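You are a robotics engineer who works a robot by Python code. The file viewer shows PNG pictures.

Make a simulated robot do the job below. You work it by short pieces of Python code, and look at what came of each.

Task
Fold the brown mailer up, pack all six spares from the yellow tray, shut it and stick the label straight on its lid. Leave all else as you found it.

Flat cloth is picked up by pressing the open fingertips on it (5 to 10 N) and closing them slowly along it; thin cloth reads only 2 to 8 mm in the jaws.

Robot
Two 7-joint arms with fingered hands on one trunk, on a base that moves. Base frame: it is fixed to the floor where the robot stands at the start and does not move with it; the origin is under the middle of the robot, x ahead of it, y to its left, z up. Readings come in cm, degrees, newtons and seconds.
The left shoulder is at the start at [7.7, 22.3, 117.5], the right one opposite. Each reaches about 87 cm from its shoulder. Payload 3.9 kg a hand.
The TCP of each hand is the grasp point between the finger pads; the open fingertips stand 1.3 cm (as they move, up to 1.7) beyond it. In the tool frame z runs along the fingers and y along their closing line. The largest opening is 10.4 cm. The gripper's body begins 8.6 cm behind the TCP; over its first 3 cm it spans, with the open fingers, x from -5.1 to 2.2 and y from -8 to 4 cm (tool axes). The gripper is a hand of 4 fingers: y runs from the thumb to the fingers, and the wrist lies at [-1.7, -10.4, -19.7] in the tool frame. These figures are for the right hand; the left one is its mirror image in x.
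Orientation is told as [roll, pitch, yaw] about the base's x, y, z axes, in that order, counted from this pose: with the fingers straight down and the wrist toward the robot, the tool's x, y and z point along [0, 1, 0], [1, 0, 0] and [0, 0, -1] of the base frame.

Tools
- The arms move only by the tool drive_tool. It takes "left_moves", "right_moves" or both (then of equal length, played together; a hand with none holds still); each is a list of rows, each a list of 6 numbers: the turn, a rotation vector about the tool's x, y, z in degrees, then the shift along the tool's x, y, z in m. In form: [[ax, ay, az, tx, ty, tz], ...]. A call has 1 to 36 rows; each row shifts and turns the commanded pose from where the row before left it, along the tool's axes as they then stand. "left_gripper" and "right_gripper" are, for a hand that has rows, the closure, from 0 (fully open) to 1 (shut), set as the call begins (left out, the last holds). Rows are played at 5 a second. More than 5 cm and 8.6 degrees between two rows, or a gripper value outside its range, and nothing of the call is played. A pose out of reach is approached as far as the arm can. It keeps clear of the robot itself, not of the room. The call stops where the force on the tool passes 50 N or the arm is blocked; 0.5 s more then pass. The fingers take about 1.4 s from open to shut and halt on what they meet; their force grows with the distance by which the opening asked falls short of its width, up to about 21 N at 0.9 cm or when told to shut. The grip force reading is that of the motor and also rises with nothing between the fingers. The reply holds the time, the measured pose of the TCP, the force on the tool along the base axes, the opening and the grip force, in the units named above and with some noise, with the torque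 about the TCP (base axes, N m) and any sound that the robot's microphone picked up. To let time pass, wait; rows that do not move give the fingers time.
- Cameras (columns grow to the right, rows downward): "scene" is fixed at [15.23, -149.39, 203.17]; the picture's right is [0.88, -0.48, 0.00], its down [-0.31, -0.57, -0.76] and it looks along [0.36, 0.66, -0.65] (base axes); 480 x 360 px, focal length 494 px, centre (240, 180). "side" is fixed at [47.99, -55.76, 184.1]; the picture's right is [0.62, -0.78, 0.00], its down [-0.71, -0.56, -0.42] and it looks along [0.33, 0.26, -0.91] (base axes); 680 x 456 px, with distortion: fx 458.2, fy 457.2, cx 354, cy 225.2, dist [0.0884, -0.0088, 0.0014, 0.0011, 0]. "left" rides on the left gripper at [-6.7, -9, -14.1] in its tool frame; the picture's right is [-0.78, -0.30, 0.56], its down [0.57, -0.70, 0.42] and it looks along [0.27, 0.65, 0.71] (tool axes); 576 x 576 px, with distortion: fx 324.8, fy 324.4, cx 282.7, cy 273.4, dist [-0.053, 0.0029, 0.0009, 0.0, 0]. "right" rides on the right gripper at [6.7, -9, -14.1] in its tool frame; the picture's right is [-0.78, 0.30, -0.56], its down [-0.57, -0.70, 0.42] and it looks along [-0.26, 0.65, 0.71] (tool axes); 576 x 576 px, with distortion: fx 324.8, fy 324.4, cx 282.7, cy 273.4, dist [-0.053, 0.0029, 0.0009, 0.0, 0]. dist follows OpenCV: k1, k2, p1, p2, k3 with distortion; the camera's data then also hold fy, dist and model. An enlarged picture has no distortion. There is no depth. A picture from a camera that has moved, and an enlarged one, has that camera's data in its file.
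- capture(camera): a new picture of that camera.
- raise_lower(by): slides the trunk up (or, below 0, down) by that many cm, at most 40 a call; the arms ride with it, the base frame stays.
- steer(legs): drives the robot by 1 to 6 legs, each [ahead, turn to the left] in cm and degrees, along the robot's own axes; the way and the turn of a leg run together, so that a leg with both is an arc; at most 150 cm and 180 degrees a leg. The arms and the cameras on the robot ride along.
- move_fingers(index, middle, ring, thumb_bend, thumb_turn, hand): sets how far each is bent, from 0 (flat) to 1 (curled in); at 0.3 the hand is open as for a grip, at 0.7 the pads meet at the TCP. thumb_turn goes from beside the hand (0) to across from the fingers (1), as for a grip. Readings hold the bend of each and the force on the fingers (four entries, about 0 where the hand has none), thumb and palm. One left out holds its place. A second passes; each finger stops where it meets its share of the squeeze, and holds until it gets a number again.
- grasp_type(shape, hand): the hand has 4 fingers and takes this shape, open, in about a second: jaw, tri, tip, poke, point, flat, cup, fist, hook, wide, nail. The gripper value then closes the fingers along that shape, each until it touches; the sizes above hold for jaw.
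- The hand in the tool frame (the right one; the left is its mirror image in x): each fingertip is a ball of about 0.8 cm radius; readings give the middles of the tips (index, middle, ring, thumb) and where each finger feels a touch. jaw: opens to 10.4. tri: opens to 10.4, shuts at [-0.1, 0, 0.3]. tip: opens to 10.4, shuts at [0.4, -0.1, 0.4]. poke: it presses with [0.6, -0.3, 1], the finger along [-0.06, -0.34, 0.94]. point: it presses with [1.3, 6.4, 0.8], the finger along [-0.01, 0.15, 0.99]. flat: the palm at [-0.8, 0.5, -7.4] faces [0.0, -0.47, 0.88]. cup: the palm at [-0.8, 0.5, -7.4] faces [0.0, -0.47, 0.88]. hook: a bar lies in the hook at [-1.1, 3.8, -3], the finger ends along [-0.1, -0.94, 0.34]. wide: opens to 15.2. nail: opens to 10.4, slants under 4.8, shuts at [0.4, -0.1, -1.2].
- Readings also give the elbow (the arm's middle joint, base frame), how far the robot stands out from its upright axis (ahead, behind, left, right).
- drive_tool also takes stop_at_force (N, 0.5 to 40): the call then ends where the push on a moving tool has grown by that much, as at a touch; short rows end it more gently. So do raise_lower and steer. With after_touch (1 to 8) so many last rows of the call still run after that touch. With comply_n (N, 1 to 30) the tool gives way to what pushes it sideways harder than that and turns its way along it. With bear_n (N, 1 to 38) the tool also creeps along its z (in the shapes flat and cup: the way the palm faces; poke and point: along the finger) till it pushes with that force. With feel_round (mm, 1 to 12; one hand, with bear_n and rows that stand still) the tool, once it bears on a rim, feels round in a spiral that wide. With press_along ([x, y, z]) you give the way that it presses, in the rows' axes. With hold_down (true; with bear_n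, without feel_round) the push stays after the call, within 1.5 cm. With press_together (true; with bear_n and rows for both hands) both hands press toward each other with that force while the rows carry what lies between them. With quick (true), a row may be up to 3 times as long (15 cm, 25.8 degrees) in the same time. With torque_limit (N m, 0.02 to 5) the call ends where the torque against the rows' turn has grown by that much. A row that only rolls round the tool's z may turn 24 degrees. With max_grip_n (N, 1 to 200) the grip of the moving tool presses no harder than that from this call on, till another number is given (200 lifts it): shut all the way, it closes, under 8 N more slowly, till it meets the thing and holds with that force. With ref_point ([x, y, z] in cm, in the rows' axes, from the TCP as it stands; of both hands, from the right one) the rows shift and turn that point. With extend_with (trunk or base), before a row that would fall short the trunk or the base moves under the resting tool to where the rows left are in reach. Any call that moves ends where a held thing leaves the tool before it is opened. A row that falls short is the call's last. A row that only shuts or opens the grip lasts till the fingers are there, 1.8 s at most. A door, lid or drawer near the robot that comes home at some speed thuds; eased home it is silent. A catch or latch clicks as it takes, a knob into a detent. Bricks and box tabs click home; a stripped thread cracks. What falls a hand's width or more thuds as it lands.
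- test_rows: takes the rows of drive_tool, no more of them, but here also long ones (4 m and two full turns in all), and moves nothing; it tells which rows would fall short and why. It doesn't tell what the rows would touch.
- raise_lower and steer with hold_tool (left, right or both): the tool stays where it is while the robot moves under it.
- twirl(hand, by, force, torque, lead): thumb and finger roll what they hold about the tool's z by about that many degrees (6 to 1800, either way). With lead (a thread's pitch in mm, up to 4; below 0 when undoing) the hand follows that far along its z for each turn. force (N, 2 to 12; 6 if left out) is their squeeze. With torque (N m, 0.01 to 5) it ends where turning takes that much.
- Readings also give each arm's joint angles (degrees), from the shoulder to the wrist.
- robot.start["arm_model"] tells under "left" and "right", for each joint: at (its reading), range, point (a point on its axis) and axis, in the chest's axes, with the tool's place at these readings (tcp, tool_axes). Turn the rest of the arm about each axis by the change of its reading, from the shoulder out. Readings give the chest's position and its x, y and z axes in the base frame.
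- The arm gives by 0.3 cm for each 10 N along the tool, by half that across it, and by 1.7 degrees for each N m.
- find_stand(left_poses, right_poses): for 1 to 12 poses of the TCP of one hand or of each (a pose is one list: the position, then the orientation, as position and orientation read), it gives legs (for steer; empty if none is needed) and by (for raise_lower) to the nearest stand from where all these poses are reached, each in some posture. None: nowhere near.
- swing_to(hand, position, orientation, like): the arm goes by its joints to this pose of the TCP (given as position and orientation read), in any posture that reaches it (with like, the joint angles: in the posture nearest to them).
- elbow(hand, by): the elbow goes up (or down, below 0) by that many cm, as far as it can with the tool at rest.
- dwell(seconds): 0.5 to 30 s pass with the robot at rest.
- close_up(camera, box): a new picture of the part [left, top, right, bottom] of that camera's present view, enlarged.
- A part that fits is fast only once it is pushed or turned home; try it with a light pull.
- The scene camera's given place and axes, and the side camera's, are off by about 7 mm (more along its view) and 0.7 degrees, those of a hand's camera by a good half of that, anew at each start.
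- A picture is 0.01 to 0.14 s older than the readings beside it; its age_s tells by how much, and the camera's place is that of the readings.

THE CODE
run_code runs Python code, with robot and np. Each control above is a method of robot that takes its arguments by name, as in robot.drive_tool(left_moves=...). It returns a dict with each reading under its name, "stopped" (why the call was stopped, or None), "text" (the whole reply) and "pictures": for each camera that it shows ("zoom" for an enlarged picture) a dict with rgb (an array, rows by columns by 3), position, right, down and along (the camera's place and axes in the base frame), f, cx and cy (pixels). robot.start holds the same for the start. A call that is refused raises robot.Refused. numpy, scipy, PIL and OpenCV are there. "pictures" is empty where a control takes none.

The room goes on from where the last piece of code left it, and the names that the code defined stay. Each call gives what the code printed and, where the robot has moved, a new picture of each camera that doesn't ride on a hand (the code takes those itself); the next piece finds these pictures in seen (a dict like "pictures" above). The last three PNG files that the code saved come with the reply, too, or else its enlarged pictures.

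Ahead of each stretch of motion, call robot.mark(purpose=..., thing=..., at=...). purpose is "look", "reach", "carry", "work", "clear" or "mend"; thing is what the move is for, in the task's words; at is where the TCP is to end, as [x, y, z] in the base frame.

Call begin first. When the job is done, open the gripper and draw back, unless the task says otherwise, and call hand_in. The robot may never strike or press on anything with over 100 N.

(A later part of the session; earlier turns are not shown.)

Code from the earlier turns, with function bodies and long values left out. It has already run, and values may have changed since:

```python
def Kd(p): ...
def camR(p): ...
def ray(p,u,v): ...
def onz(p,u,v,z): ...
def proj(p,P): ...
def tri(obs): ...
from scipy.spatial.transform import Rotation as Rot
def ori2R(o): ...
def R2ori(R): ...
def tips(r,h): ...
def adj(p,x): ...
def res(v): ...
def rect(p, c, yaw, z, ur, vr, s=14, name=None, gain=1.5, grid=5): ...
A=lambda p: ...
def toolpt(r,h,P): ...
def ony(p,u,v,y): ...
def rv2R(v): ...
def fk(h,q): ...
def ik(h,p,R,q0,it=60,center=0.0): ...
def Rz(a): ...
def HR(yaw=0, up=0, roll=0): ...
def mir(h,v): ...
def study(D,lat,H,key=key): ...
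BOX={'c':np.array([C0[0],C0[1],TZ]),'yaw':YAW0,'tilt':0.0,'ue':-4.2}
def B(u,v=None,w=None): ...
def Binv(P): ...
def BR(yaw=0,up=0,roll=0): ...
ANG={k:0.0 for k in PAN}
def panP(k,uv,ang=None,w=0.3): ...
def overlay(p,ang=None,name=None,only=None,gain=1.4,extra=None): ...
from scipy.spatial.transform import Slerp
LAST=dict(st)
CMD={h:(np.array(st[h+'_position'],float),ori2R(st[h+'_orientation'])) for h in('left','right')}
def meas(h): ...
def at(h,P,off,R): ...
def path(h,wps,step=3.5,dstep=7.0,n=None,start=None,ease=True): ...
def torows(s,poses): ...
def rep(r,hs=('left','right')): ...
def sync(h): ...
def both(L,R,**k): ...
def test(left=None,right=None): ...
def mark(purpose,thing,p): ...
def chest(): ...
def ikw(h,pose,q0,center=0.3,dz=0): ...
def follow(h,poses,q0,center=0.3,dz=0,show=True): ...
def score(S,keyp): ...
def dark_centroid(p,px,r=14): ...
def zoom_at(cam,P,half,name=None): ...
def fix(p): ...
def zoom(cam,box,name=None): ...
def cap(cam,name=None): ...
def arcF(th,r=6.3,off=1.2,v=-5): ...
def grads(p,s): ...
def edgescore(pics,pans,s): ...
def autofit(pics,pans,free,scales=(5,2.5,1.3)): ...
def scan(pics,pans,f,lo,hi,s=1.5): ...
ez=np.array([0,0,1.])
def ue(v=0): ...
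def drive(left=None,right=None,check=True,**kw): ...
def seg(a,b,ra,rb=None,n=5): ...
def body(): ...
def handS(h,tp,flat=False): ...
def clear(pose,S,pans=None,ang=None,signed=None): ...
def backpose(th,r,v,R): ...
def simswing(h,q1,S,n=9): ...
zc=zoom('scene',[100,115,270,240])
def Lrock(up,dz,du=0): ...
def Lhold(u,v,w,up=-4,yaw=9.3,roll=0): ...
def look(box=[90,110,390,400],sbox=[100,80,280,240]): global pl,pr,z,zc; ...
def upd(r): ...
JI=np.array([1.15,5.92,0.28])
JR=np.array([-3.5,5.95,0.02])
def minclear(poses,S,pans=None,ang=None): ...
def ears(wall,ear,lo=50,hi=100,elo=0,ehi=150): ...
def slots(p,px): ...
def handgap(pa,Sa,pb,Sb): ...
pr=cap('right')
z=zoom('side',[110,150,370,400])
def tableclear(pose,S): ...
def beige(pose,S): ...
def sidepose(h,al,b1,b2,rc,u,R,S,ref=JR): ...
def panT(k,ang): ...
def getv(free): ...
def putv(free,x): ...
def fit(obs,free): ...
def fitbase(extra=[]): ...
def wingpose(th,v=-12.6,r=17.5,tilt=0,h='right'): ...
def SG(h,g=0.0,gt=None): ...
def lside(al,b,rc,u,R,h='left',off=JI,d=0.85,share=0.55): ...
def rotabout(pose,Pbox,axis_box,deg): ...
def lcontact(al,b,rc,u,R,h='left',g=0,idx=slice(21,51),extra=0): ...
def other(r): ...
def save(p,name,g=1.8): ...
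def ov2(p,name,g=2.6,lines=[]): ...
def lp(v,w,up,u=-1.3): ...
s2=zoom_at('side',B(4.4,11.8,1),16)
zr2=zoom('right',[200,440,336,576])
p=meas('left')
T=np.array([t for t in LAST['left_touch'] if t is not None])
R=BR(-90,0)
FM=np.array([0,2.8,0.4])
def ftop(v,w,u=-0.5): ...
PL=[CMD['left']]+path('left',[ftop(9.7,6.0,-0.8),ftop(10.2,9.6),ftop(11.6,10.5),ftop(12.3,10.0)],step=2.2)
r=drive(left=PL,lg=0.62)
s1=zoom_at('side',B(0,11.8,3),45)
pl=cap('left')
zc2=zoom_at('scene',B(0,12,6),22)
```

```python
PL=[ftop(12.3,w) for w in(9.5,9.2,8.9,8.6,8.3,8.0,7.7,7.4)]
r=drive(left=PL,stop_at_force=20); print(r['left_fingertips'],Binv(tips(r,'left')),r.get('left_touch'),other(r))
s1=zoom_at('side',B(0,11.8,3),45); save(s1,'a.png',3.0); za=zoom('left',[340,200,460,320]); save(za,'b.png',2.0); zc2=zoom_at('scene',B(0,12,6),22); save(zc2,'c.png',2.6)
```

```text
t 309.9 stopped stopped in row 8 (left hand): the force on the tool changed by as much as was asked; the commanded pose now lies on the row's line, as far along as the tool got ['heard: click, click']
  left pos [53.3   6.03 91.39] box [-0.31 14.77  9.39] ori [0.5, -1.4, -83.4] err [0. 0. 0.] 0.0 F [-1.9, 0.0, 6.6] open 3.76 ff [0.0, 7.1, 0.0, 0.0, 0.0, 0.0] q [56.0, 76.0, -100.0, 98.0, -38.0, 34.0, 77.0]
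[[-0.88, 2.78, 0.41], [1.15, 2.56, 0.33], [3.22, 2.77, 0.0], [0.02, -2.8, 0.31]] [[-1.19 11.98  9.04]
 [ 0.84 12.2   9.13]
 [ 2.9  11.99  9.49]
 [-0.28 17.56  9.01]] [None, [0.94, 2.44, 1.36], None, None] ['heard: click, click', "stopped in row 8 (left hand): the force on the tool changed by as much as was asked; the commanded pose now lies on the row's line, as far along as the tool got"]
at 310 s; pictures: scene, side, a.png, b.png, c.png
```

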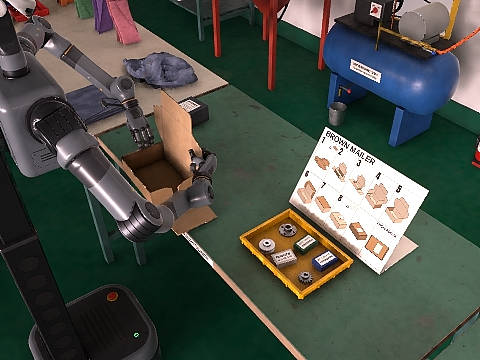

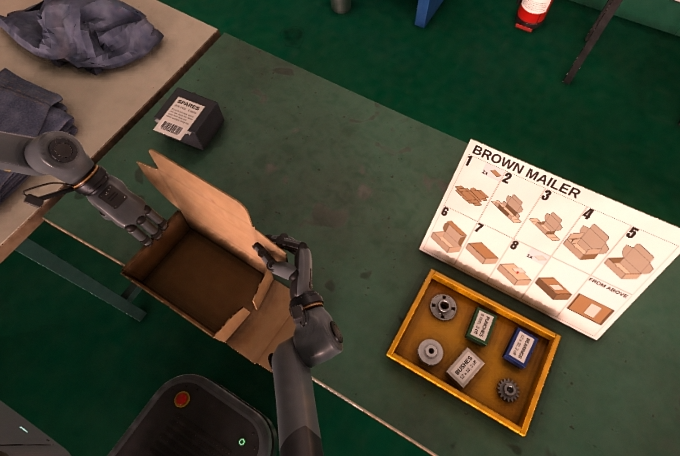

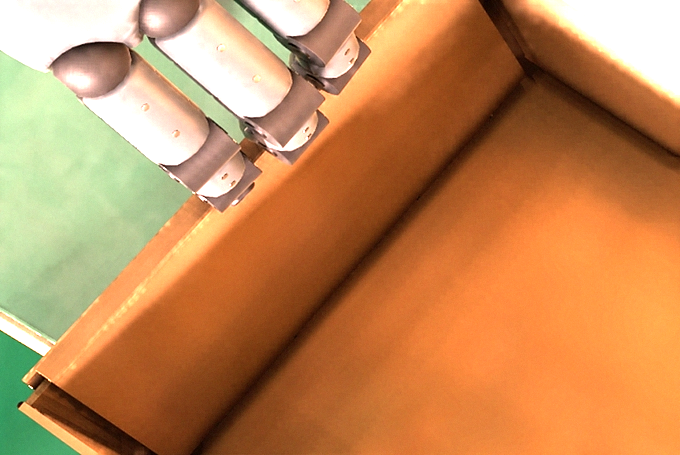

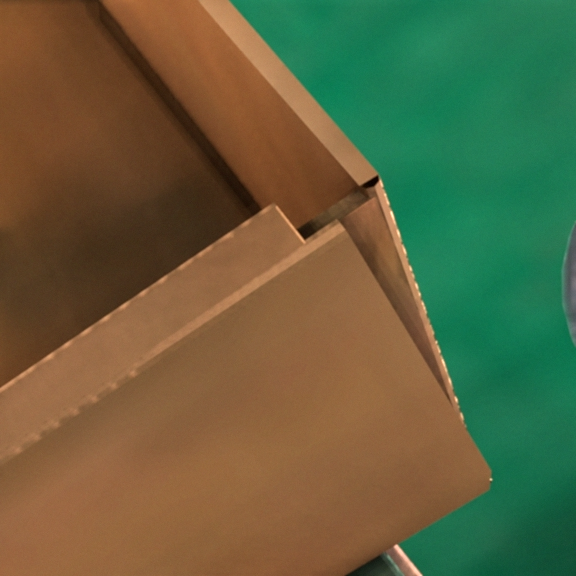

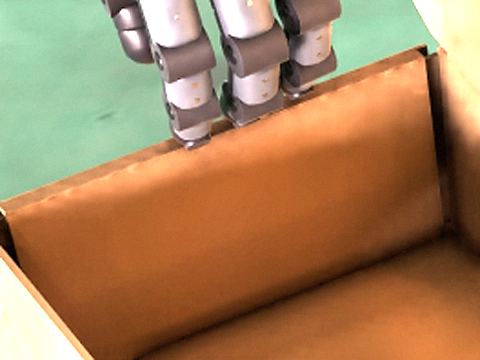

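```python
ANG.update(sL=90,pL=88,iL=92,front=85,back=90,lid=-4,eFR=84,eBR=79)
def holdpose(yaw,up,v,g=0.2,gt=0.85,front=90.0):
    R=BR(yaw,up); S=SG('left',g,gt); a=dict(ANG); a['front']=front
    Q=S[:,:3]@R.T; w0=0.3-(Q[21:51,2]-S[21:51,3]).min()
    for u in np.arange(-11,-4,0.05):
        p=(B(u,v,w0),R); c=clear(p,S[np.r_[0:21,51:61]],['front'],a)['front']
        if c[0]<=0: break
    return p,c,S
for yaw,up in((-10,0),(-10,-6),(-20,-6),(-30,-6),(-20,-10),(-20,-14)):
    p,c,S=holdpose(yaw,up,2.5); Q=Binv(p[0]+S[:,:3]@p[1].T); a=dict(ANG); a['front']=90
    q,e,m=ikw('left',p,np.array(LAST['left_joint angles']))
    print(yaw,up,'tcp',Binv(p[0]),c,'tips',Q[[30,40,50,60]].round(1).tolist(),'tipgap',clear(p,S[60:],['front'],a),'palm',clear(p,S[:21],['front','iL'],a),q.round(0),round(e,1),round(m))
```

```text
-10 0 tcp [-7.85  2.5   1.66] (-0.01, 30) tips [[-3.2, 0.6, 1.2], [-2.8, 2.7, 1.2], [-2.4, 5.0, 1.5], [-9.5, 2.8, 1.3]] tipgap {'front': (-0.01, 0)} palm {'front': (1.21, 1), 'iL': (5.39, 11)} [  52.   49. -119.  118.  -12.  -65.  120.] 0.0 26
-10 -6 tcp [-7.8   2.5   2.17] (-0.04, 23) tips [[-3.2, 0.6, 1.3], [-2.8, 2.7, 1.2], [-2.4, 5.0, 1.5], [-9.5, 2.8, 2.0]] tipgap {'front': (-0.02, 0)} palm {'front': (2.06, 1), 'iL': (5.67, 10)} [  60.   49. -122.  120.   -2.  -62.  120.] 0.0 24
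-20 -6 tcp [-7.9   2.5   2.17] (-0.01, 23) tips [[-3.7, -0.1, 1.3], [-3.0, 1.9, 1.2], [-2.2, 4.0, 1.5], [-9.5, 3.1, 2.0]] tipgap {'front': (-0.0, 0)} palm {'front': (1.89, 1), 'iL': (6.0, 12)} [  60.   51. -122.  119.   -5.  -55.  112.] 0.0 25
-30 -6 tcp [-8.    2.5   2.17] (-0.04, 23) tips [[-4.4, -0.8, 1.3], [-3.2, 1.0, 1.2], [-2.1, 3.0, 1.5], [-9.5, 3.4, 2.0]] tipgap {'front': (-0.03, 0)} palm {'front': (1.72, 1), 'iL': (5.99, 15)} [  60.   53. -122.  119.   -8.  -47.  104.] 0.0 25
-20 -10 tcp [-8.15  2.5   2.51] (-0.02, 23) tips [[-4.1, -0.1, 1.3], [-3.3, 1.9, 1.2], [-2.5, 4.0, 1.5], [-9.8, 3.1, 2.4]] tipgap {'front': (0.26, 0)} palm {'front': (2.24, 1), 'iL': (6.34, 12)} [  62.   51. -123.  121.    2.  -54.  109.] 0.0 23
-20 -14 tcp [-8.35  2.5   2.84] (-0.0, 24) tips [[-4.3, -0.1, 1.3], [-3.6, 1.9, 1.2], [-2.7, 4.1, 1.5], [-10.0, 3.1, 2.9]] tipgap {'front': (0.46, 0)} palm {'front': (2.59, 1), 'iL': (6.61, 11)} [  65.   50. -123.  122.    9.  -53.  106.] 0.0 22
at 310 s; pictures: none, as the robot has not moved
```

```python
g=0.25
p,c,S=holdpose(-20,-6,2.8,g=g,gt=g,front=88.5); pH=p; print(Binv(p[0]),c,Binv(p[0]+S[[30,40,50,60],:3]@p[1].T))
bh=Binv(p[0]); R=p[1]
wps=[(B(-0.8,14.2,11.4),BR(-85,0)),(B(-6.5,5.5,11.8),BR(-35,-4)),(B(bh[0]-0.5,bh[1],8.0),R),(B(bh[0]-0.3,bh[1],4.5),R),(B(bh[0],bh[1],bh[2]+0.5),R)]
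PL=path('left',wps,step=3.0,dstep=7.5)
print(len(PL),[c[:2] for c in minclear(PL,SG('left',g))], min(handgap(p,SG('left',g),CMD['right'],SG('right',1))[0] for p in PL))
test(left=PL)
```

```text
[-7.45  2.8   2.17] (-0.0, 23) [[ -3.52   0.26   1.25]
 [ -2.75   2.26   1.15]
 [ -1.96   4.39   1.51]
 [-11.92   4.43   2.33]]
13 [('pL', 2.17), ('pL', 2.84), ('iL', 3.24), ('pL', 3.16), ('pL', 2.4), ('pL', 2.19), ('pL', 2.61), ('front', 2.74), ('front', 2.82), ('front', 2.25), ('front', 1.92), ('front', 0.73), ('front', -0.23)] 15.6
every row is in reach
left fingertips at the last pose, as now bent (base frame): [[50.1, -8.1, 83.7], [50.3, -6.1, 83.8], [51.0, -4.1, 84.1], [44.9, -6.0, 84.4]]
at 310 s; pictures: scene, side
```

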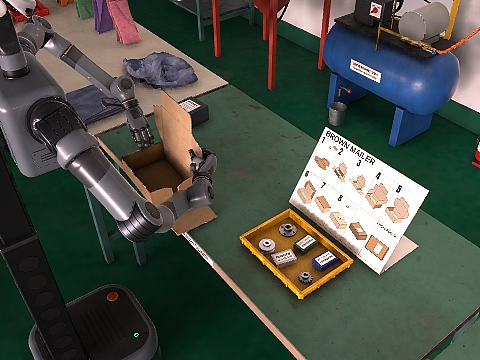

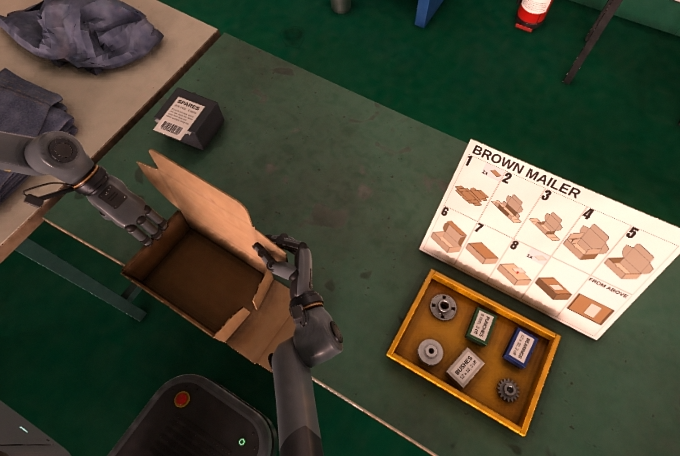

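```python
mark('reach','base and front wall of the mailer (hold them for the right side)',pH)
r=drive(left=PL,lg=g); print(r.get('left_touch'),other(r))
r=drive(left=[(pH[0]-ez*d,pH[1]) for d in(0,0.3,0.6,0.9,1.2,1.5)],stop_at_force=16); print(r.get('left_touch'),Binv(tips(r,'left')),other(r)); rep(r,('right',))
ANG['front']=88.5
look(); overlay(z,name='a.png'); overlay(pl,name='b.png'); overlay(pr,name='c.png')
```

```text
t 313.0 stopped None []
  left pos [47.67 -6.84 84.32] box [-7.41  2.65  2.32] ori [0.2, 6.3, -13.4] err [ 0.06 -0.15 -0.35] 0.4 F [-1.1, -0.5, 1.4] open 8.08 ff [0.0, 0.1, 0.0, 0.0, 1.0, 0.0] q [64.0, 50.0, -126.0, 120.0, -4.0, -54.0, 115.0]
[None, None, None, [0.02, -3.19, -5.27]] []
t 314.4 stopped stopped in row 5 (left hand): the force on the tool changed by as much as was asked; the commanded pose now lies on the row's line, as far along as the tool got []
  left pos [47.87 -6.83 83.95] box [-7.21  2.63  1.95] ori [0.5, 5.0, -13.2] err [0. 0. 0.] 0.0 F [-0.5, 0.8, 2.8] open 7.78 ff [0.0, 2.4, 0.0, 0.0, 1.7, 0.1] q [63.0, 50.0, -126.0, 119.0, -7.0, -55.0, 116.0]
[None, [0.92, 4.72, 1.23], None, [-0.18, -3.0, -5.74]] [[ -3.21  -0.     1.12]
 [ -2.44   2.02   1.11]
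 [ -1.58   4.2    1.48]
 [-11.7    4.27   2.12]] ["stopped in row 5 (left hand): the force on the tool changed by as much as was asked; the commanded pose now lies on the row's line, as far along as the tool got"]
t 314.4 stopped stopped in row 5 (left hand): the force on the tool changed by as much as was asked; the commanded pose now lies on the row's line, as far along as the tool got []
  right pos [ 66.03 -19.61  99.82] box [  9.33 -12.19  17.82] ori [89.4, 0.6, 9.4] err [ 0.34 -0.06  0.17] 0.5 F [1.2, -1.0, -2.1] open 0.0 ff [11.5, 6.9, 2.0, 0.0, 19.7, 0.0] q [14.0, 51.0, -58.0, 92.0, 23.0, 30.0, 108.0]
at 314 s; pictures: scene, side, a.png, b.png, c.png
```

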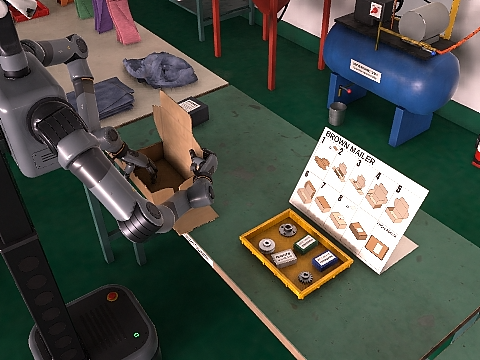

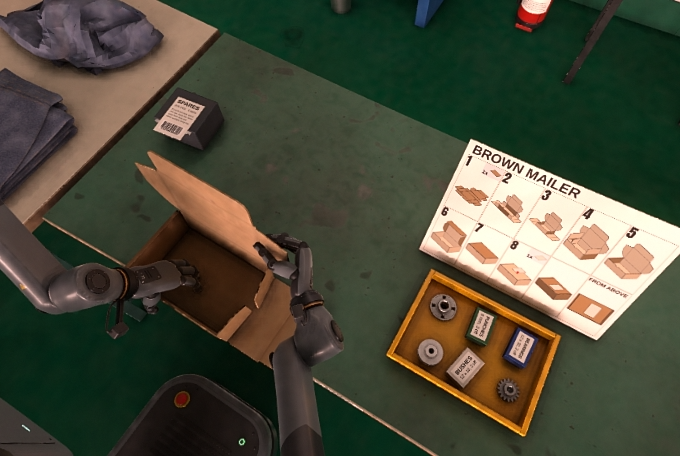

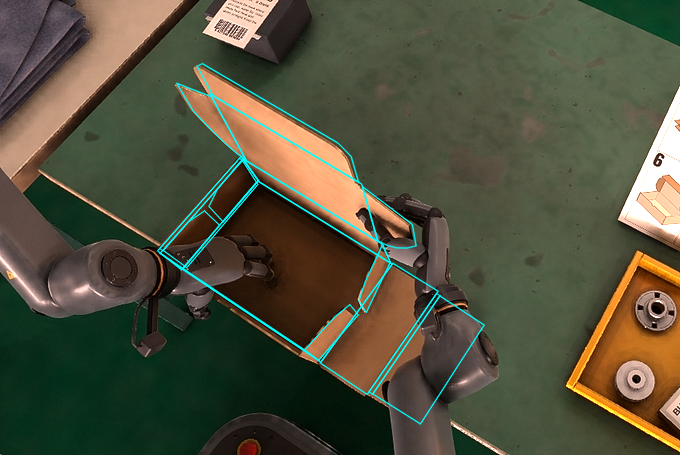

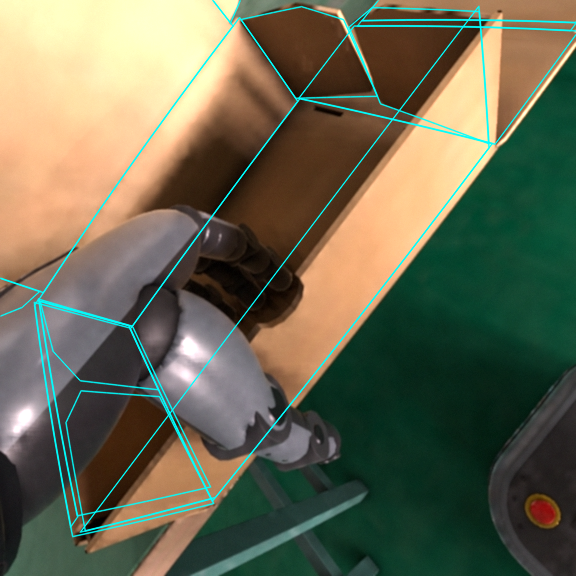

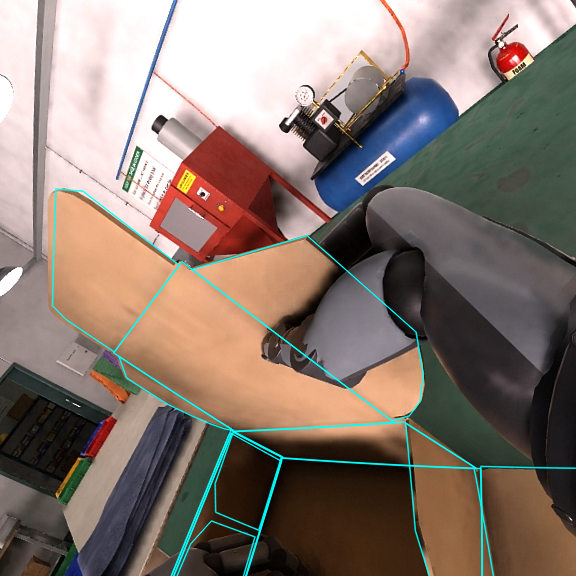

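```python
p0=CMD['left']
r=drive(left=[(p0[0]-ez*d,p0[1]) for d in(0.4,0.85)]); print(r.get('left_touch'),other(r))
mark('work','front wall of the mailer (thumb holds it upright)',CMD['left'])
r=upd(robot.move_fingers(thumb_bend=0.54,hand='left')); rep(r,('left',)); print(r['left_bend'],r.get('left_touch'),Binv(tips(r,'left')))
look(); autofit([z,zc,pl],['iR','sR','base','front','eFR','sL'],['x','y','yaw','front','eFR'],scales=(5,2.5,1.4)); overlay(z,name='a.png'); overlay(pl,name='b.png')
```

```text
t 315.3 stopped None []
  left pos [48.07 -6.88 83.84] box [-7.02  2.56  1.84] ori [0.6, 3.9, -13.4] err [ 0.2  -0.05  0.74] 1.1 F [-3.1, 2.3, 17.9] open 7.69 ff [7.9, 7.6, 0.0, 0.0, 2.8, 0.0] q [62.0, 50.0, -126.0, 118.0, -8.0, -55.0, 116.0]
[[-1.68, 5.06, 1.05], [1.03, 4.68, 1.21], None, [-0.15, -3.01, -5.98]] []
t 316.3 stopped None []
  left pos [48.08 -6.88 83.88] box [-7.01  2.56  1.88] ori [0.4, 3.7, -13.4] err [ 0.21 -0.05  0.78] 1.3 F [-3.2, 1.8, 18.2] open 6.47 ff [3.1, 12.6, 0.0, 0.0, 2.7, 0.1] q [62.0, 50.0, -126.0, 118.0, -9.0, -55.0, 116.0]
[0.4, 0.41, 0.4, 0.49, 0.99] [[-1.56, 5.02, 1.16], [0.88, 4.55, 1.33], None, [-0.08, -2.81, -6.03]] [[ -3.08  -0.07   1.04]
 [ -2.3    2.02   1.2 ]
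 [ -1.36   4.1    1.52]
 [-10.23   3.54   1.8 ]]
{'x': 54.94, 'y': -8.68, 'yaw': 6.21, 'front': 87.77, 'eFR': 87.5} 527.6
at 316 s; pictures: scene, side, a.png, b.png
```

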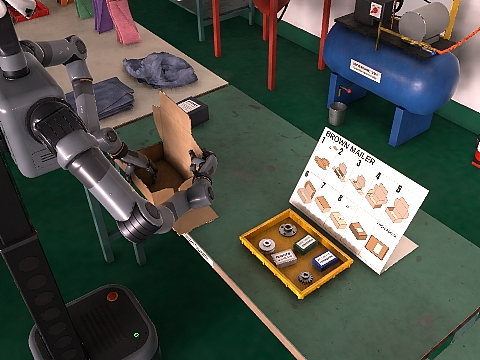

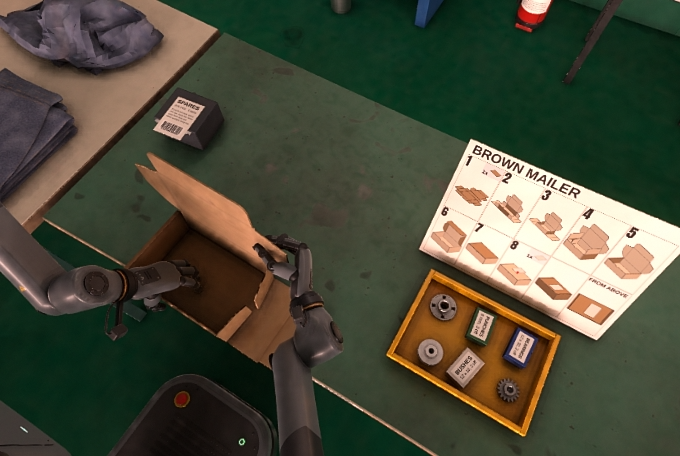

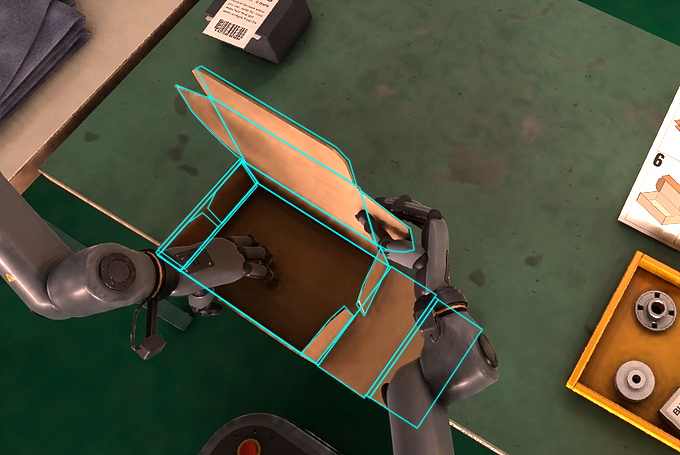

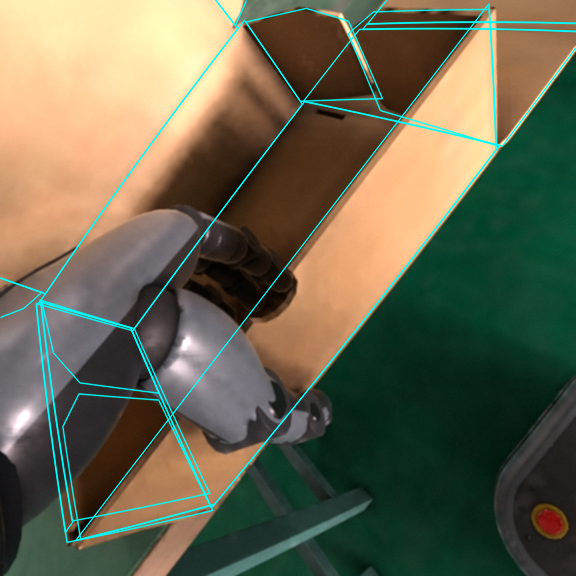

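```python
print([round(ue(v),1) for v in(-15,-20,-24,-28)])
SR=SG('right',0)
def rpose(al,b,rc,u,R,ref=JR,S=None,extra=0):
    S=SR if S is None else S
    a=dict(ANG); a['sR']=al; a['pR']=b*0.55; a['iR']=b*0.45
    for d in np.arange(4,0.2,-0.03):
        p=at('right',panP('iR',[(u,-(21.3+rc))],a,w=-d)[0],ref,R)
        c=clear(p,S[21:51],['iR'],a)['iR']
        if c[0]<=extra: return p,a,round(d,2),c[1]+21
for al,b,rc,u,yaw,up in[(0,0,3.5,-7.0,35,40),(0,0,3.5,-7.0,35,50),(0,0,3.5,-7.0,35,60),(15,2,3.5,-7,35,50),(30,4,3.5,-6.5,38,48),(45,5,3.8,-5,50,45),(60,6,4.3,-2,68,40),(75,6,4.8,1,83,35),(90,10,5.2,2.3,90,28)]:
    p,a,d,i=rpose(al,b,rc,u,BR(yaw,up)); Q=Binv(p[0]+SR[:,:3]@p[1].T); c=clear(p,SR[np.r_[0:21,51:61]],['sR','iR','front','eFR'],a)
    q,e,m=ikw('right',p,np.array([30,50,-60,110,0,0,100.]))
    print(al,yaw,up,'d',d,i,'tips',Q[[30,40,50,60]].round(1).tolist(),'bench',tableclear(p,SR),'body',min(x[0] for x in c.values()),'hand',handgap(p,SR,meas('left'),SG('left',0.25))[0],q.round(0),round(e,1),round(m))
```

```text
[-5.4, -5.1, -5.0, -4.8]
0 35 40 d 2.74 47 tips [[-9.5, -20.9, -3.0], [-8.2, -22.7, -3.0], [-7.0, -24.8, -2.7], [-16.5, -27.2, -10.5]] bench (1.2, 50) body 4.7 hand 20.7 [-36.  18. -17.  75. -29.  46.  24.] 0.0 30
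0 35 50 d 2.02 48 tips [[-9.5, -20.9, -2.2], [-8.1, -22.7, -2.2], [-7.0, -24.8, -2.0], [-15.3, -26.3, -11.2]] bench (1.2, 50) body 5.09 hand 20.6 [-30.  15. -17.  64. -24.  60.  18.] 0.0 36
0 35 60 d 1.6 48 tips [[-9.5, -20.9, -1.8], [-8.1, -22.6, -1.8], [-7.0, -24.8, -1.6], [-13.9, -25.3, -12.0]] bench (1.2, 50) body 5.39 hand 20.5 [-22.  12. -18.  48. -19.  76.  13.] 0.0 35
15 35 50 d 1.69 48 tips [[-9.5, -21.0, 1.5], [-8.1, -22.8, 1.4], [-7.0, -24.9, 1.7], [-15.3, -26.4, -7.6]] bench (1.8, 50) body 5.17 hand 20.4 [-36.  16. -16.  75. -27.  56.  22.] 0.0 30
30 38 48 d 2.08 39 tips [[-9.2, -20.6, 4.4], [-7.8, -22.3, 4.4], [-6.5, -24.4, 4.6], [-14.9, -26.5, -4.4]] bench (4.0, 50) body 4.96 hand 19.7 [-39.  21. -17.  85. -29.  50.  27.] 0.0 27
45 50 45 d 2.98 30 tips [[-8.5, -20.6, 7.0], [-6.7, -22.0, 7.0], [-5.0, -23.7, 7.2], [-13.1, -27.9, -1.3]] bench (6.3, 40) body 4.96 hand 19.4 [-34.  38. -24.  91. -25.  47.  33.] 0.0 32
60 68 40 d 2.47 30 tips [[-6.3, -19.4, 10.3], [-4.1, -20.1, 10.3], [-2.0, -21.2, 10.6], [-8.7, -28.4, 2.8]] bench (3.9, 60) body 5.52 hand 17.8 [-17.  59. -38.  94. -20.  47.  41.] 0.0 49
75 83 35 d 1.48 30 tips [[-3.6, -16.7, 12.8], [-1.4, -16.9, 12.8], [1.0, -17.4, 13.1], [-3.7, -26.7, 6.1]] bench (5.3, 60) body 6.96 hand 15.3 [  8.  67. -56.  93. -21.  49.  50.] 0.0 51
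90 90 28 d 1.09 40 tips [[-2.3, -13.0, 14.0], [-0.1, -12.9, 14.0], [2.3, -13.1, 14.3], [-1.2, -23.6, 8.6]] bench (7.7, 60) body 7.69 hand 12.0 [ 25.  69. -69.  95. -25.  45.  59.] 0.0 49
at 316 s; pictures: none, as the robot has not moved
```

```python
KEY=[(0,0,2.6,-6.6,0,55),(12,2,2.8,-6.6,3,55),(25,4,3.0,-6.6,12,53),(40,5,3.3,-6.6,30,50),(55,6,3.7,-6.0,52,46),(68,6,4.3,-4.5,70,40),(80,7,4.9,-3.0,83,34),(90,12,5.3,-2.3,90,28)]
W=[];q=np.array([-36,18,-17,75,-29,46,24.])
for al,b,rc,u,yaw,up in KEY:
    p,a,d,i=rpose(al,b,rc,u,BR(yaw,up),ref=JI); Q=Binv(p[0]+SR[:,:3]@p[1].T); c=clear(p,SR[np.r_[0:21,51:61]],['sR','iR','front','eFR'],a); W.append(p)
    q,e,m=ikw('right',p,q)
    print(al,yaw,up,'d',d,i,'tips',Q[[30,40,50,60]].round(1).tolist(),'bench',tableclear(p,SR),'body',min(x[0] for x in c.values()),'hand',handgap(p,SR,meas('left'),SG('left',0.25))[0],q.round(0),round(e,1),round(m))
p0=CMD['right']; V=Rz(BOX['yaw'])@np.array([0,1.,0]); U=Rz(BOX['yaw'])@np.array([1.,0,0])
pre=(W[0][0]-U*3.2-ez*0.9,W[0][1]); pre2=(W[0][0]-ez*0.7-U*0.3,W[0][1])
wps=[(p0[0]-V*9.5,p0[1]),(B(2,-25,16),BR(55,55,-25)),(B(-13,-25,5),BR(12,50,0)),pre,pre2]
print(R2ori(p0[1]),[R2ori(w[1]) for w in wps])
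```

```text
0 0 55 d 2.11 38 tips [[-6.6, -23.9, -2.1], [-6.5, -26.2, -2.1], [-6.8, -28.6, -1.9], [-13.6, -25.0, -11.8]] bench (0.8, 40) body 6.08 hand 22.8 [-34.   1. -19.  67.   9.  58. -12.] 0.0 24
12 3 55 d 1.6 28 tips [[-6.6, -24.3, 0.9], [-6.4, -26.5, 0.9], [-6.6, -28.9, 1.1], [-13.5, -25.8, -8.8]] bench (0.9, 40) body 5.98 hand 22.9 [-39.   4. -20.  77.   6.  53.  -9.] 0.0 27
25 12 53 d 1.45 28 tips [[-6.6, -24.0, 3.9], [-6.0, -26.1, 3.9], [-5.8, -28.5, 4.1], [-13.5, -26.6, -5.6]] bench (3.2, 40) body 5.53 hand 22.3 [-42.  12. -22.  87.   2.  46.  -3.] 0.0 24
40 30 50 d 0.97 28 tips [[-6.6, -22.5, 7.3], [-5.4, -24.4, 7.3], [-4.4, -26.6, 7.5], [-12.8, -27.4, -1.8]] bench (6.4, 40) body 5.05 hand 20.9 [-40.  30. -25.  96.  -3.  41.  11.] 0.0 26
55 52 46 d 0.85 30 tips [[-6.0, -20.4, 10.0], [-4.2, -21.7, 10.0], [-2.4, -23.4, 10.2], [-10.3, -27.8, 1.6]] bench (4.9, 60) body 5.31 hand 18.8 [-28.  51. -33.  98.  -8.  42.  26.] 0.0 38
68 70 40 d 0.85 30 tips [[-4.5, -18.2, 12.1], [-2.4, -18.9, 12.1], [-0.2, -19.9, 12.3], [-6.6, -27.3, 4.6]] bench (4.0, 60) body 6.45 hand 16.6 [-10.  64. -44.  97. -15.  44.  41.] 0.0 47
80 83 34 d 0.85 30 tips [[-3.0, -15.6, 13.6], [-0.8, -15.7, 13.6], [1.6, -16.2, 13.8], [-3.1, -25.6, 7.1]] bench (6.2, 60) body 7.4 hand 14.3 [  8.  67. -55.  94. -23.  47.  54.] 0.0 50
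90 90 28 d 0.94 40 tips [[-2.3, -12.7, 14.3], [-0.0, -12.7, 14.3], [2.3, -12.8, 14.6], [-1.2, -23.4, 8.9]] bench (8.0, 60) body 7.84 hand 11.9 [ 20.  67. -62.  94. -32.  47.  64.] 0.0 50
[89.2  1.1  9.3] [array([89.2,  1.1,  9.3]), array([-39.11, -47.94,  92.32]), array([ -0.  , -50.  ,  18.21]), array([  0.  , -55.  ,   6.21]), array([  0.  , -55.  ,   6.21])]
at 316 s; pictures: none, as the robot has not moved
```

```python
Ra=p0[1]; Rb=pre[1]; SL_=Slerp([0,1],Rot.from_matrix([Ra,Rb]))
print(np.degrees(Rot.from_matrix(Ra.T@Rb).magnitude()))
wps=[(p0[0]-V*8,Ra),(B(4,-24,15.5),SL_(0.2).as_matrix()),(B(-12.5,-25.5,6),SL_(0.75).as_matrix()),(pre[0]+ez*2.0-U*0.3,Rb),pre,pre2]
PRr=path('right',wps,step=3.6,dstep=7.8)
a=dict(ANG); a['back']=84; a['lid']=-5
print(len(PRr))
for p,c in zip(PRr,minclear(PRr,SR,None,a)): print(Binv(p[0]),Binv(p[0]+p[1]@JI),c[:3],tableclear(p,SR),handgap(p,SR,meas('left'),SG('left',0.25))[0])
test(right=PRr); o=follow('right',PRr[::3]+[PRr[-1]],np.array(LAST['right_joint angles']))
```

```text
103.4291024857213
18
[  9.75 -14.33  17.65] [ 15.66 -13.72  18.68] ('wR', 1.85, 23) (11.1, 18) 16.5
[  9.69 -18.02  17.65] [ 15.61 -17.4   18.68] ('wR', 2.91, 28) (11.1, 18) 19.5
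[  9.33 -20.63  17.61] [ 15.23 -20.08  18.72] ('wR', 3.06, 30) (11.5, 18) 21.6
[  7.49 -22.5   16.94] [ 13.35 -22.15  18.37] ('wR', 3.07, 30) (12.4, 18) 22.2
[  4.91 -23.72  15.9 ] [ 10.68 -23.54  17.65] ('wR', 3.96, 30) (12.4, 50) 22.3
[  2.66 -24.31  14.93] [  8.33 -24.26  17.01] ('wR', 5.26, 30) (12.0, 50) 22.2
[  0.14 -24.74  13.96] [  5.67 -24.77  16.38] ('wR', 7.05, 30) (11.5, 60) 22.3
[ -2.6  -25.07  12.94] [  2.77 -25.14  15.69] ('wR', 9.27, 30) (10.5, 60) 22.4
[ -5.36 -25.3   11.83] [ -0.17 -25.37  14.9 ] ('iR', 8.59, 60) (10.1, 60) 22.2
[ -7.94 -25.45  10.57] [ -2.94 -25.47  13.96] ('iR', 8.07, 60) (10.3, 60) 22.4
[-10.13 -25.53   9.14] [ -5.35 -25.45  12.82] ('iR', 8.03, 60) (9.6, 50) 23.1
[-11.75 -25.53   7.5 ] [ -7.19 -25.33  11.44] ('iR', 8.14, 60) (8.9, 50) 22.7
[-12.62 -25.48   5.56] [ -8.28 -25.1    9.74] ('iR', 7.22, 50) (8.0, 50) 22.3
[-13.15 -25.36   2.56] [ -9.04 -24.76   6.94] ('iR', 4.97, 50) (6.4, 50) 22.6
[-13.55 -25.19  -1.26] [ -9.66 -24.36   3.29] ('iR', 2.21, 40) (4.6, 40) 23.3
[-13.72 -25.06  -5.13] [-10.06 -23.96  -0.45] ('iR', 1.11, 40) (4.2, 40) 23.4
[-12.9  -25.05  -7.69] [ -9.28 -23.9   -3.  ] ('iR', 2.28, 39) (3.4, 40) 23.5
[-10.52 -25.05  -7.5 ] [ -6.9  -23.9   -2.81] ('iR', 0.74, 38) (1.1, 40) 22.9
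every row is in reach
right fingertips at the last pose, as now bent (base frame): [[47.9, -34.0, 74.6], [48.1, -35.8, 74.6], [47.8, -37.7, 74.9], [47.1, -34.7, 73.5]]
[ 15.  53. -59.  91.  23.  33. 110.] err 0.0 margin 53
[  5.  63. -52.  96.  22.  34. 104.] err 0.0 margin 48
[-24.  57. -31. 112.  21.  20.  73.] err 0.0 margin 32
[-47.  36. -21. 117.   8.  19.  46.] err 0.0 margin 19
[-55.  19. -23. 109.   8.  31.  13.] err 0.0 margin 11
[-41.   2. -20.  73.   7.  58. -10.] err 0.0 margin 25
[-32.   1. -20.  65.  11.  59. -13.] err 0.0 margin 24
at 316 s; pictures: scene, side
```

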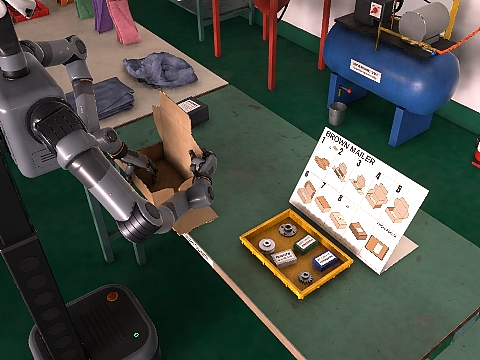

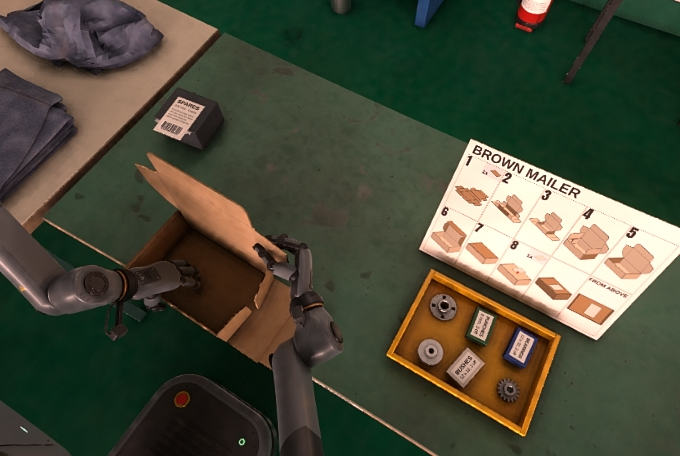

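```python
PRr=[p0,p0]+path('right',wps[:-1],step=3.6,dstep=7.8)
mark('reach','right side wall of the mailer (finger under its overhanging edge)',pre2)
r=drive(right=PRr,rg=0.0); rep(r,('left',)); print(other(r))
ANG.update(back=83,lid=-4)
look(); autofit([z,zc,pl,pr],['iR','sR','base','front','sL','back','lid','wL','wR'],['x','y','yaw','front','back','lid'],scales=(5,2.5,1.4)); overlay(z,name='a.png'); overlay(pr,name='b.png'); overlay(zc,name='c.png')
```

```text
t 322.8 stopped None []
  right pos [ 44.54 -35.12  74.03] box [-13.2  -25.16  -7.97] ori [-0.1, -55.8, 6.2] err [ 0.24 -0.09 -0.27] 0.8 F [0.5, 0.0, -0.5] open 10.16 ff [0.0, 0.0, 0.1, 0.0, 0.0, 0.1] q [-33.0, 7.0, -27.0, 64.0, 20.0, 64.0, -17.0]
t 322.8 stopped None []
  left pos [48.02 -6.87 83.87] box [-6.68  2.54  1.87] ori [0.5, 3.7, -13.4] err [ 0.15 -0.04  0.77] 1.3 F [-3.2, 0.2, 15.5] open 6.24 ff [3.8, 12.1, 0.0, 0.0, 0.8, 0.1] q [62.0, 50.0, -126.0, 118.0, -8.0, -55.0, 116.0]
[]
{'x': 54.94, 'y': -8.52, 'yaw': 6.3, 'front': 87.49, 'back': 90.9, 'lid': -5.36} 814.0
at 323 s; pictures: scene, side, a.png, b.png, c.png
```

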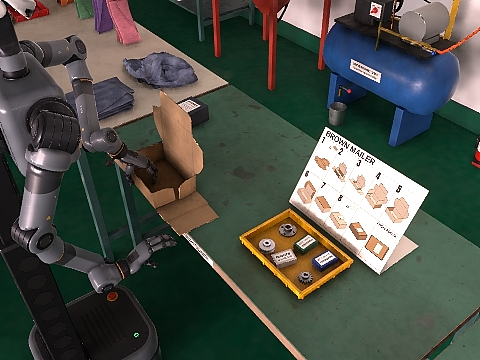

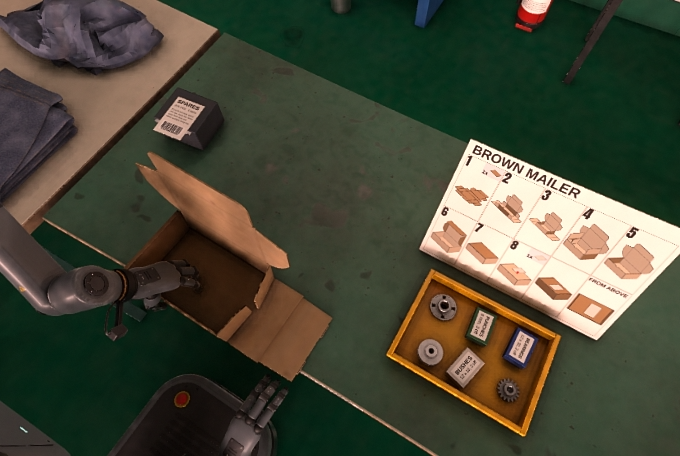

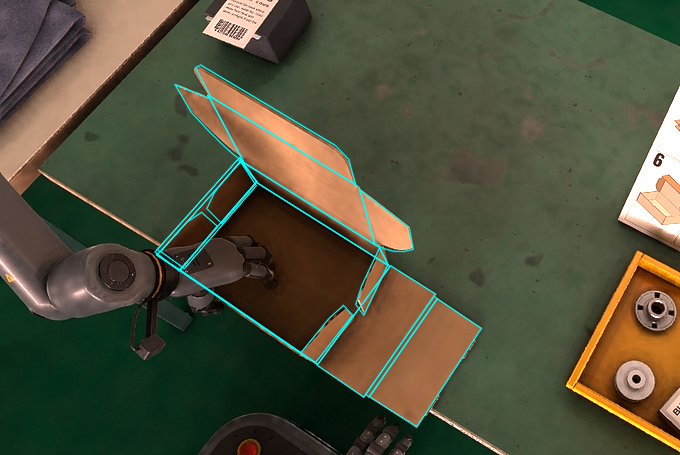

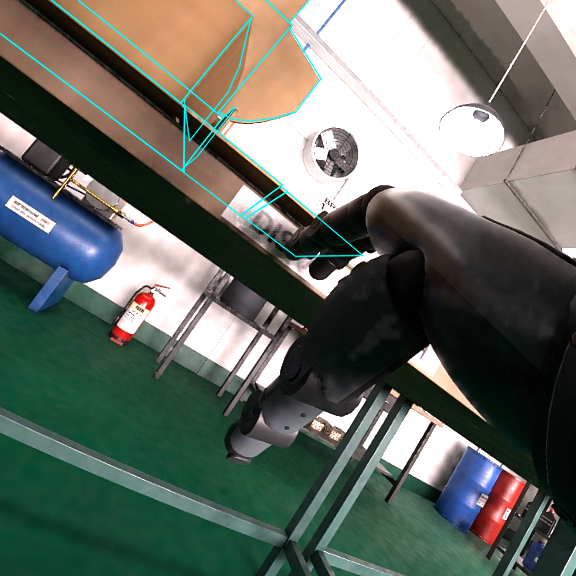

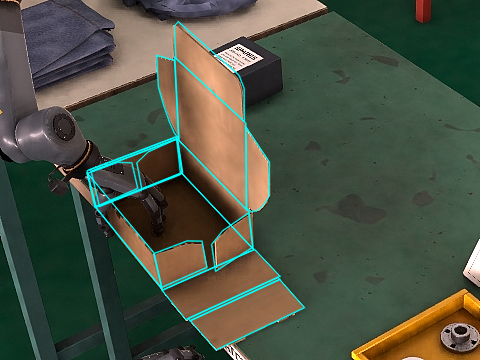

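```python
ANG.update(back=89.5,lid=-4)
W=[rpose(al,b,rc,u,BR(yaw,up),ref=JI)[0] for al,b,rc,u,yaw,up in KEY]
U=Rz(BOX['yaw'])@np.array([1.,0,0]); V=Rz(BOX['yaw'])@np.array([0,1.,0])
pre2=(W[0][0]-ez*0.5-U*0.2,W[0][1])
PRr=path('right',[pre2]+W[1:5],step=1.8,dstep=6.5); print(len(PRr),min(tableclear(p,SR)[0] for p in PRr))
mark('work','right side wall of the mailer (fold it up against the ears)',W[-1])
r=drive(right=PRr); rep(r,('left',)); print(r.get('right_touch'),Binv(tips(r,'right')),other(r))
ANG.update(sR=55,pR=3,iR=3)
look(); autofit([z,zc,pl],['iR','sR','base','front','sL','back','lid','wL','wR'],['x','y','yaw','sR','iR'],scales=(5,2.5,1.4)); overlay(z,name='a.png'); overlay(pl,name='b.png'); overlay(zc,name='c.png')
```

```text
13 0.7
t 326.5 stopped None []
  right pos [ 50.04 -33.8   88.17] box [ -7.65 -24.59   6.17] ori [-0.4, -46.3, 58.7] err [ 0.11 -0.06  0.19] 0.4 F [-0.2, -0.6, -0.8] open 10.33 ff [1.2, 0.0, 0.0, 0.0, 0.0, 0.0] q [-23.0, 60.0, -43.0, 102.0, 10.0, 40.0, 14.0]
t 326.5 stopped None []
  left pos [47.91 -6.87 83.81] box [-6.81  2.42  1.81] ori [0.5, 3.7, -13.4] err [ 0.04 -0.04  0.71] 1.3 F [-3.9, 2.3, 16.6] open 5.83 ff [3.4, 13.4, 0.1, 0.0, 3.2, 0.1] q [62.0, 50.0, -126.0, 118.0, -9.0, -55.0, 116.0]
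[[1.68, 6.67, 0.67], None, None, None] [[ -5.98 -20.47  10.44]
 [ -4.19 -21.82  10.25]
 [ -2.37 -23.51  10.38]
 [-10.09 -27.84   1.68]] []
{'x': 54.96, 'y': -8.71, 'yaw': 6.53, 'sR': 58.47, 'iR': 4.03} 668.5
at 327 s; pictures: scene, side, a.png, b.png, c.png
```

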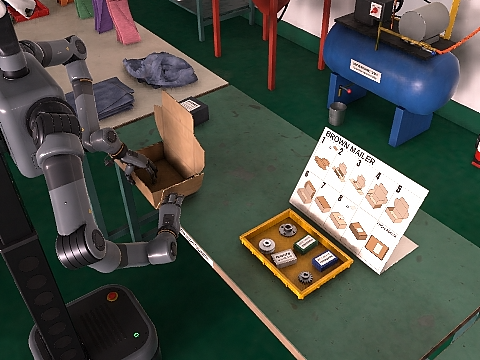

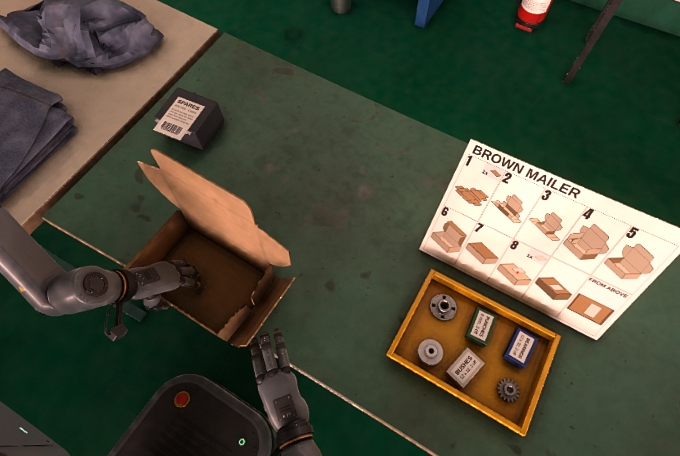

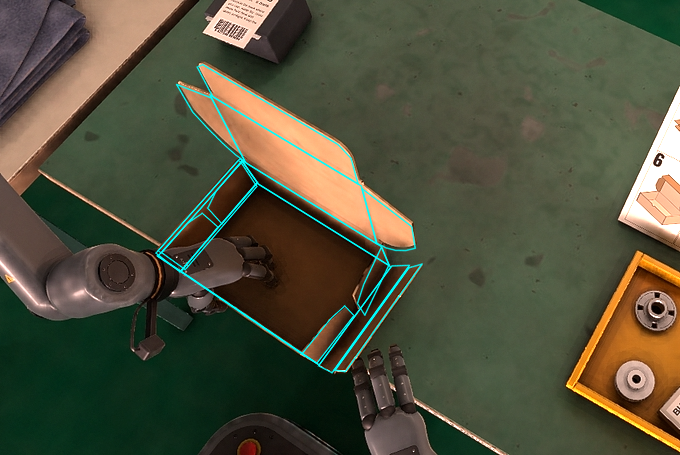

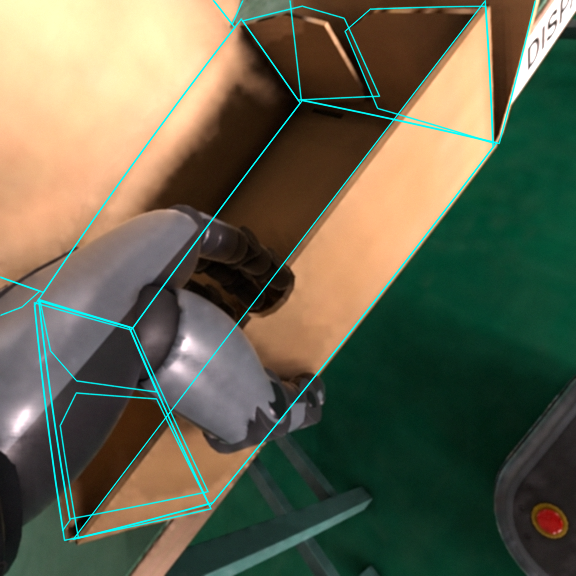

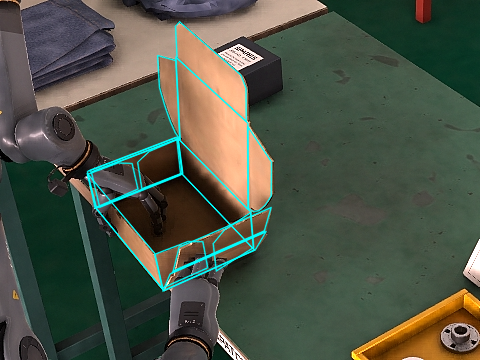

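```python
KEY2=[(68,6,4.2,-4.6,70,44),(80,7,4.8,-3.1,83,42),(90,12,5.3,-2.3,90,40),(90,35,5.3,-2.3,90,40),(90,60,5.1,-2.3,90,38),(90,85,5.0,-2.3,90,31)]
W2=[]
for al,b,rc,u,yaw,up in KEY2:
    p,a,d,i=rpose(al,b,rc,u,BR(yaw,up),ref=JI); Q=Binv(p[0]+SR[:,:3]@p[1].T); c=clear(p,SR[np.r_[0:21,51:61]],['sR','iR','front','eFR','wR'],a); W2.append(p)
    print(al,b,'d',d,i,'tips',Q[[30,40,60]].round(1).tolist(),'bench',tableclear(p,SR),'body',min(x[0] for x in c.values()),'hand',handgap(p,SR,meas('left'),SG('left',0.25))[0],'panel-left',clear(meas('left'),SG('left',0.25),['iR'],a))
PRr=path('right',W2[:5],step=1.5,dstep=6.5); print(len(PRr))
mark('work','right side wall of the mailer (roll it over the ears)',W2[-1])
r=drive(right=PRr); rep(r,('left',)); print(r.get('right_touch'),Binv(tips(r,'right')),other(r))
ANG.update(sR=90,pR=32,iR=25)
z2=zoom_at('side',B(0,-9,6),70); zl=zoom('left',[230,0,530,300]); zc2=zoom_at('scene',B(0,-9,6),40)
overlay(z2,name='a.png',only=['sR','pR','iR','front','base']); save(zl,'b.png',1.8); overlay(zc2,name='c.png',only=['sR','pR','iR','front','back'])
```

```text
68 6 d 0.85 30 tips [[-4.6, -18.2, 12.0], [-2.4, -18.8, 12.0], [-6.5, -26.7, 3.8]] bench (3.3, 60) body 6.65 hand 16.6 panel-left {'iR': (14.92, 23)}
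80 7 d 0.85 30 tips [[-3.1, -15.6, 13.5], [-0.9, -15.7, 13.5], [-3.1, -24.6, 5.6]] bench (4.8, 60) body 7.79 hand 14.4 panel-left {'iR': (13.23, 23)}
90 12 d 0.94 40 tips [[-2.3, -12.7, 14.3], [-0.0, -12.6, 14.3], [-1.1, -22.0, 6.8]] bench (5.9, 60) body 6.31 hand 12.0 panel-left {'iR': (11.37, 21)}
90 35 d 0.94 40 tips [[-2.3, -10.5, 13.9], [-0.1, -10.4, 13.9], [-1.2, -19.7, 6.4]] bench (5.5, 60) body 5.85 hand 9.8 panel-left {'iR': (8.7, 1)}
90 60 d 0.94 40 tips [[-2.3, -8.6, 12.4], [-0.0, -8.5, 12.4], [-1.1, -18.1, 5.2]] bench (4.4, 60) body 4.23 hand 7.5 panel-left {'iR': (5.49, 0)}
90 85 d 0.91 40 tips [[-2.3, -7.4, 10.4], [-0.1, -7.3, 10.3], [-1.2, -17.7, 4.4]] bench (3.5, 60) body 3.85 hand 5.9 panel-left {'iR': (3.6, 21)}
12
t 329.4 stopped None []
  right pos [ 55.53 -22.26  91.22] box [ -0.97 -13.53   9.22] ori [-0.7, -38.3, 97.0] err [ 0.19 -0.09  0.22] 0.6 F [1.2, -1.2, 0.8] open 10.1 ff [0.0, 1.9, 0.0, 0.0, 0.0, 0.0] q [24.0, 58.0, -70.0, 87.0, -17.0, 49.0, 48.0]
t 329.4 stopped None []
  left pos [47.91 -6.87 83.81] box [-6.79  2.63  1.81] ori [0.5, 3.7, -13.3] err [ 0.04 -0.04  0.71] 1.3 F [-4.1, 3.4, 15.9] open 5.83 ff [3.3, 13.4, 0.0, 0.0, 3.2, 0.1] q [62.0, 50.0, -126.0, 118.0, -9.0, -56.0, 116.0]
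[None, [-0.89, 6.67, 1.33], None, None] [[ -2.19  -8.68  12.6 ]
 [  0.11  -8.42  12.85]
 [  2.51  -8.89  12.84]
 [ -0.88 -18.18   5.34]] []
at 329 s; pictures: scene, side, a.png, b.png, c.png
```

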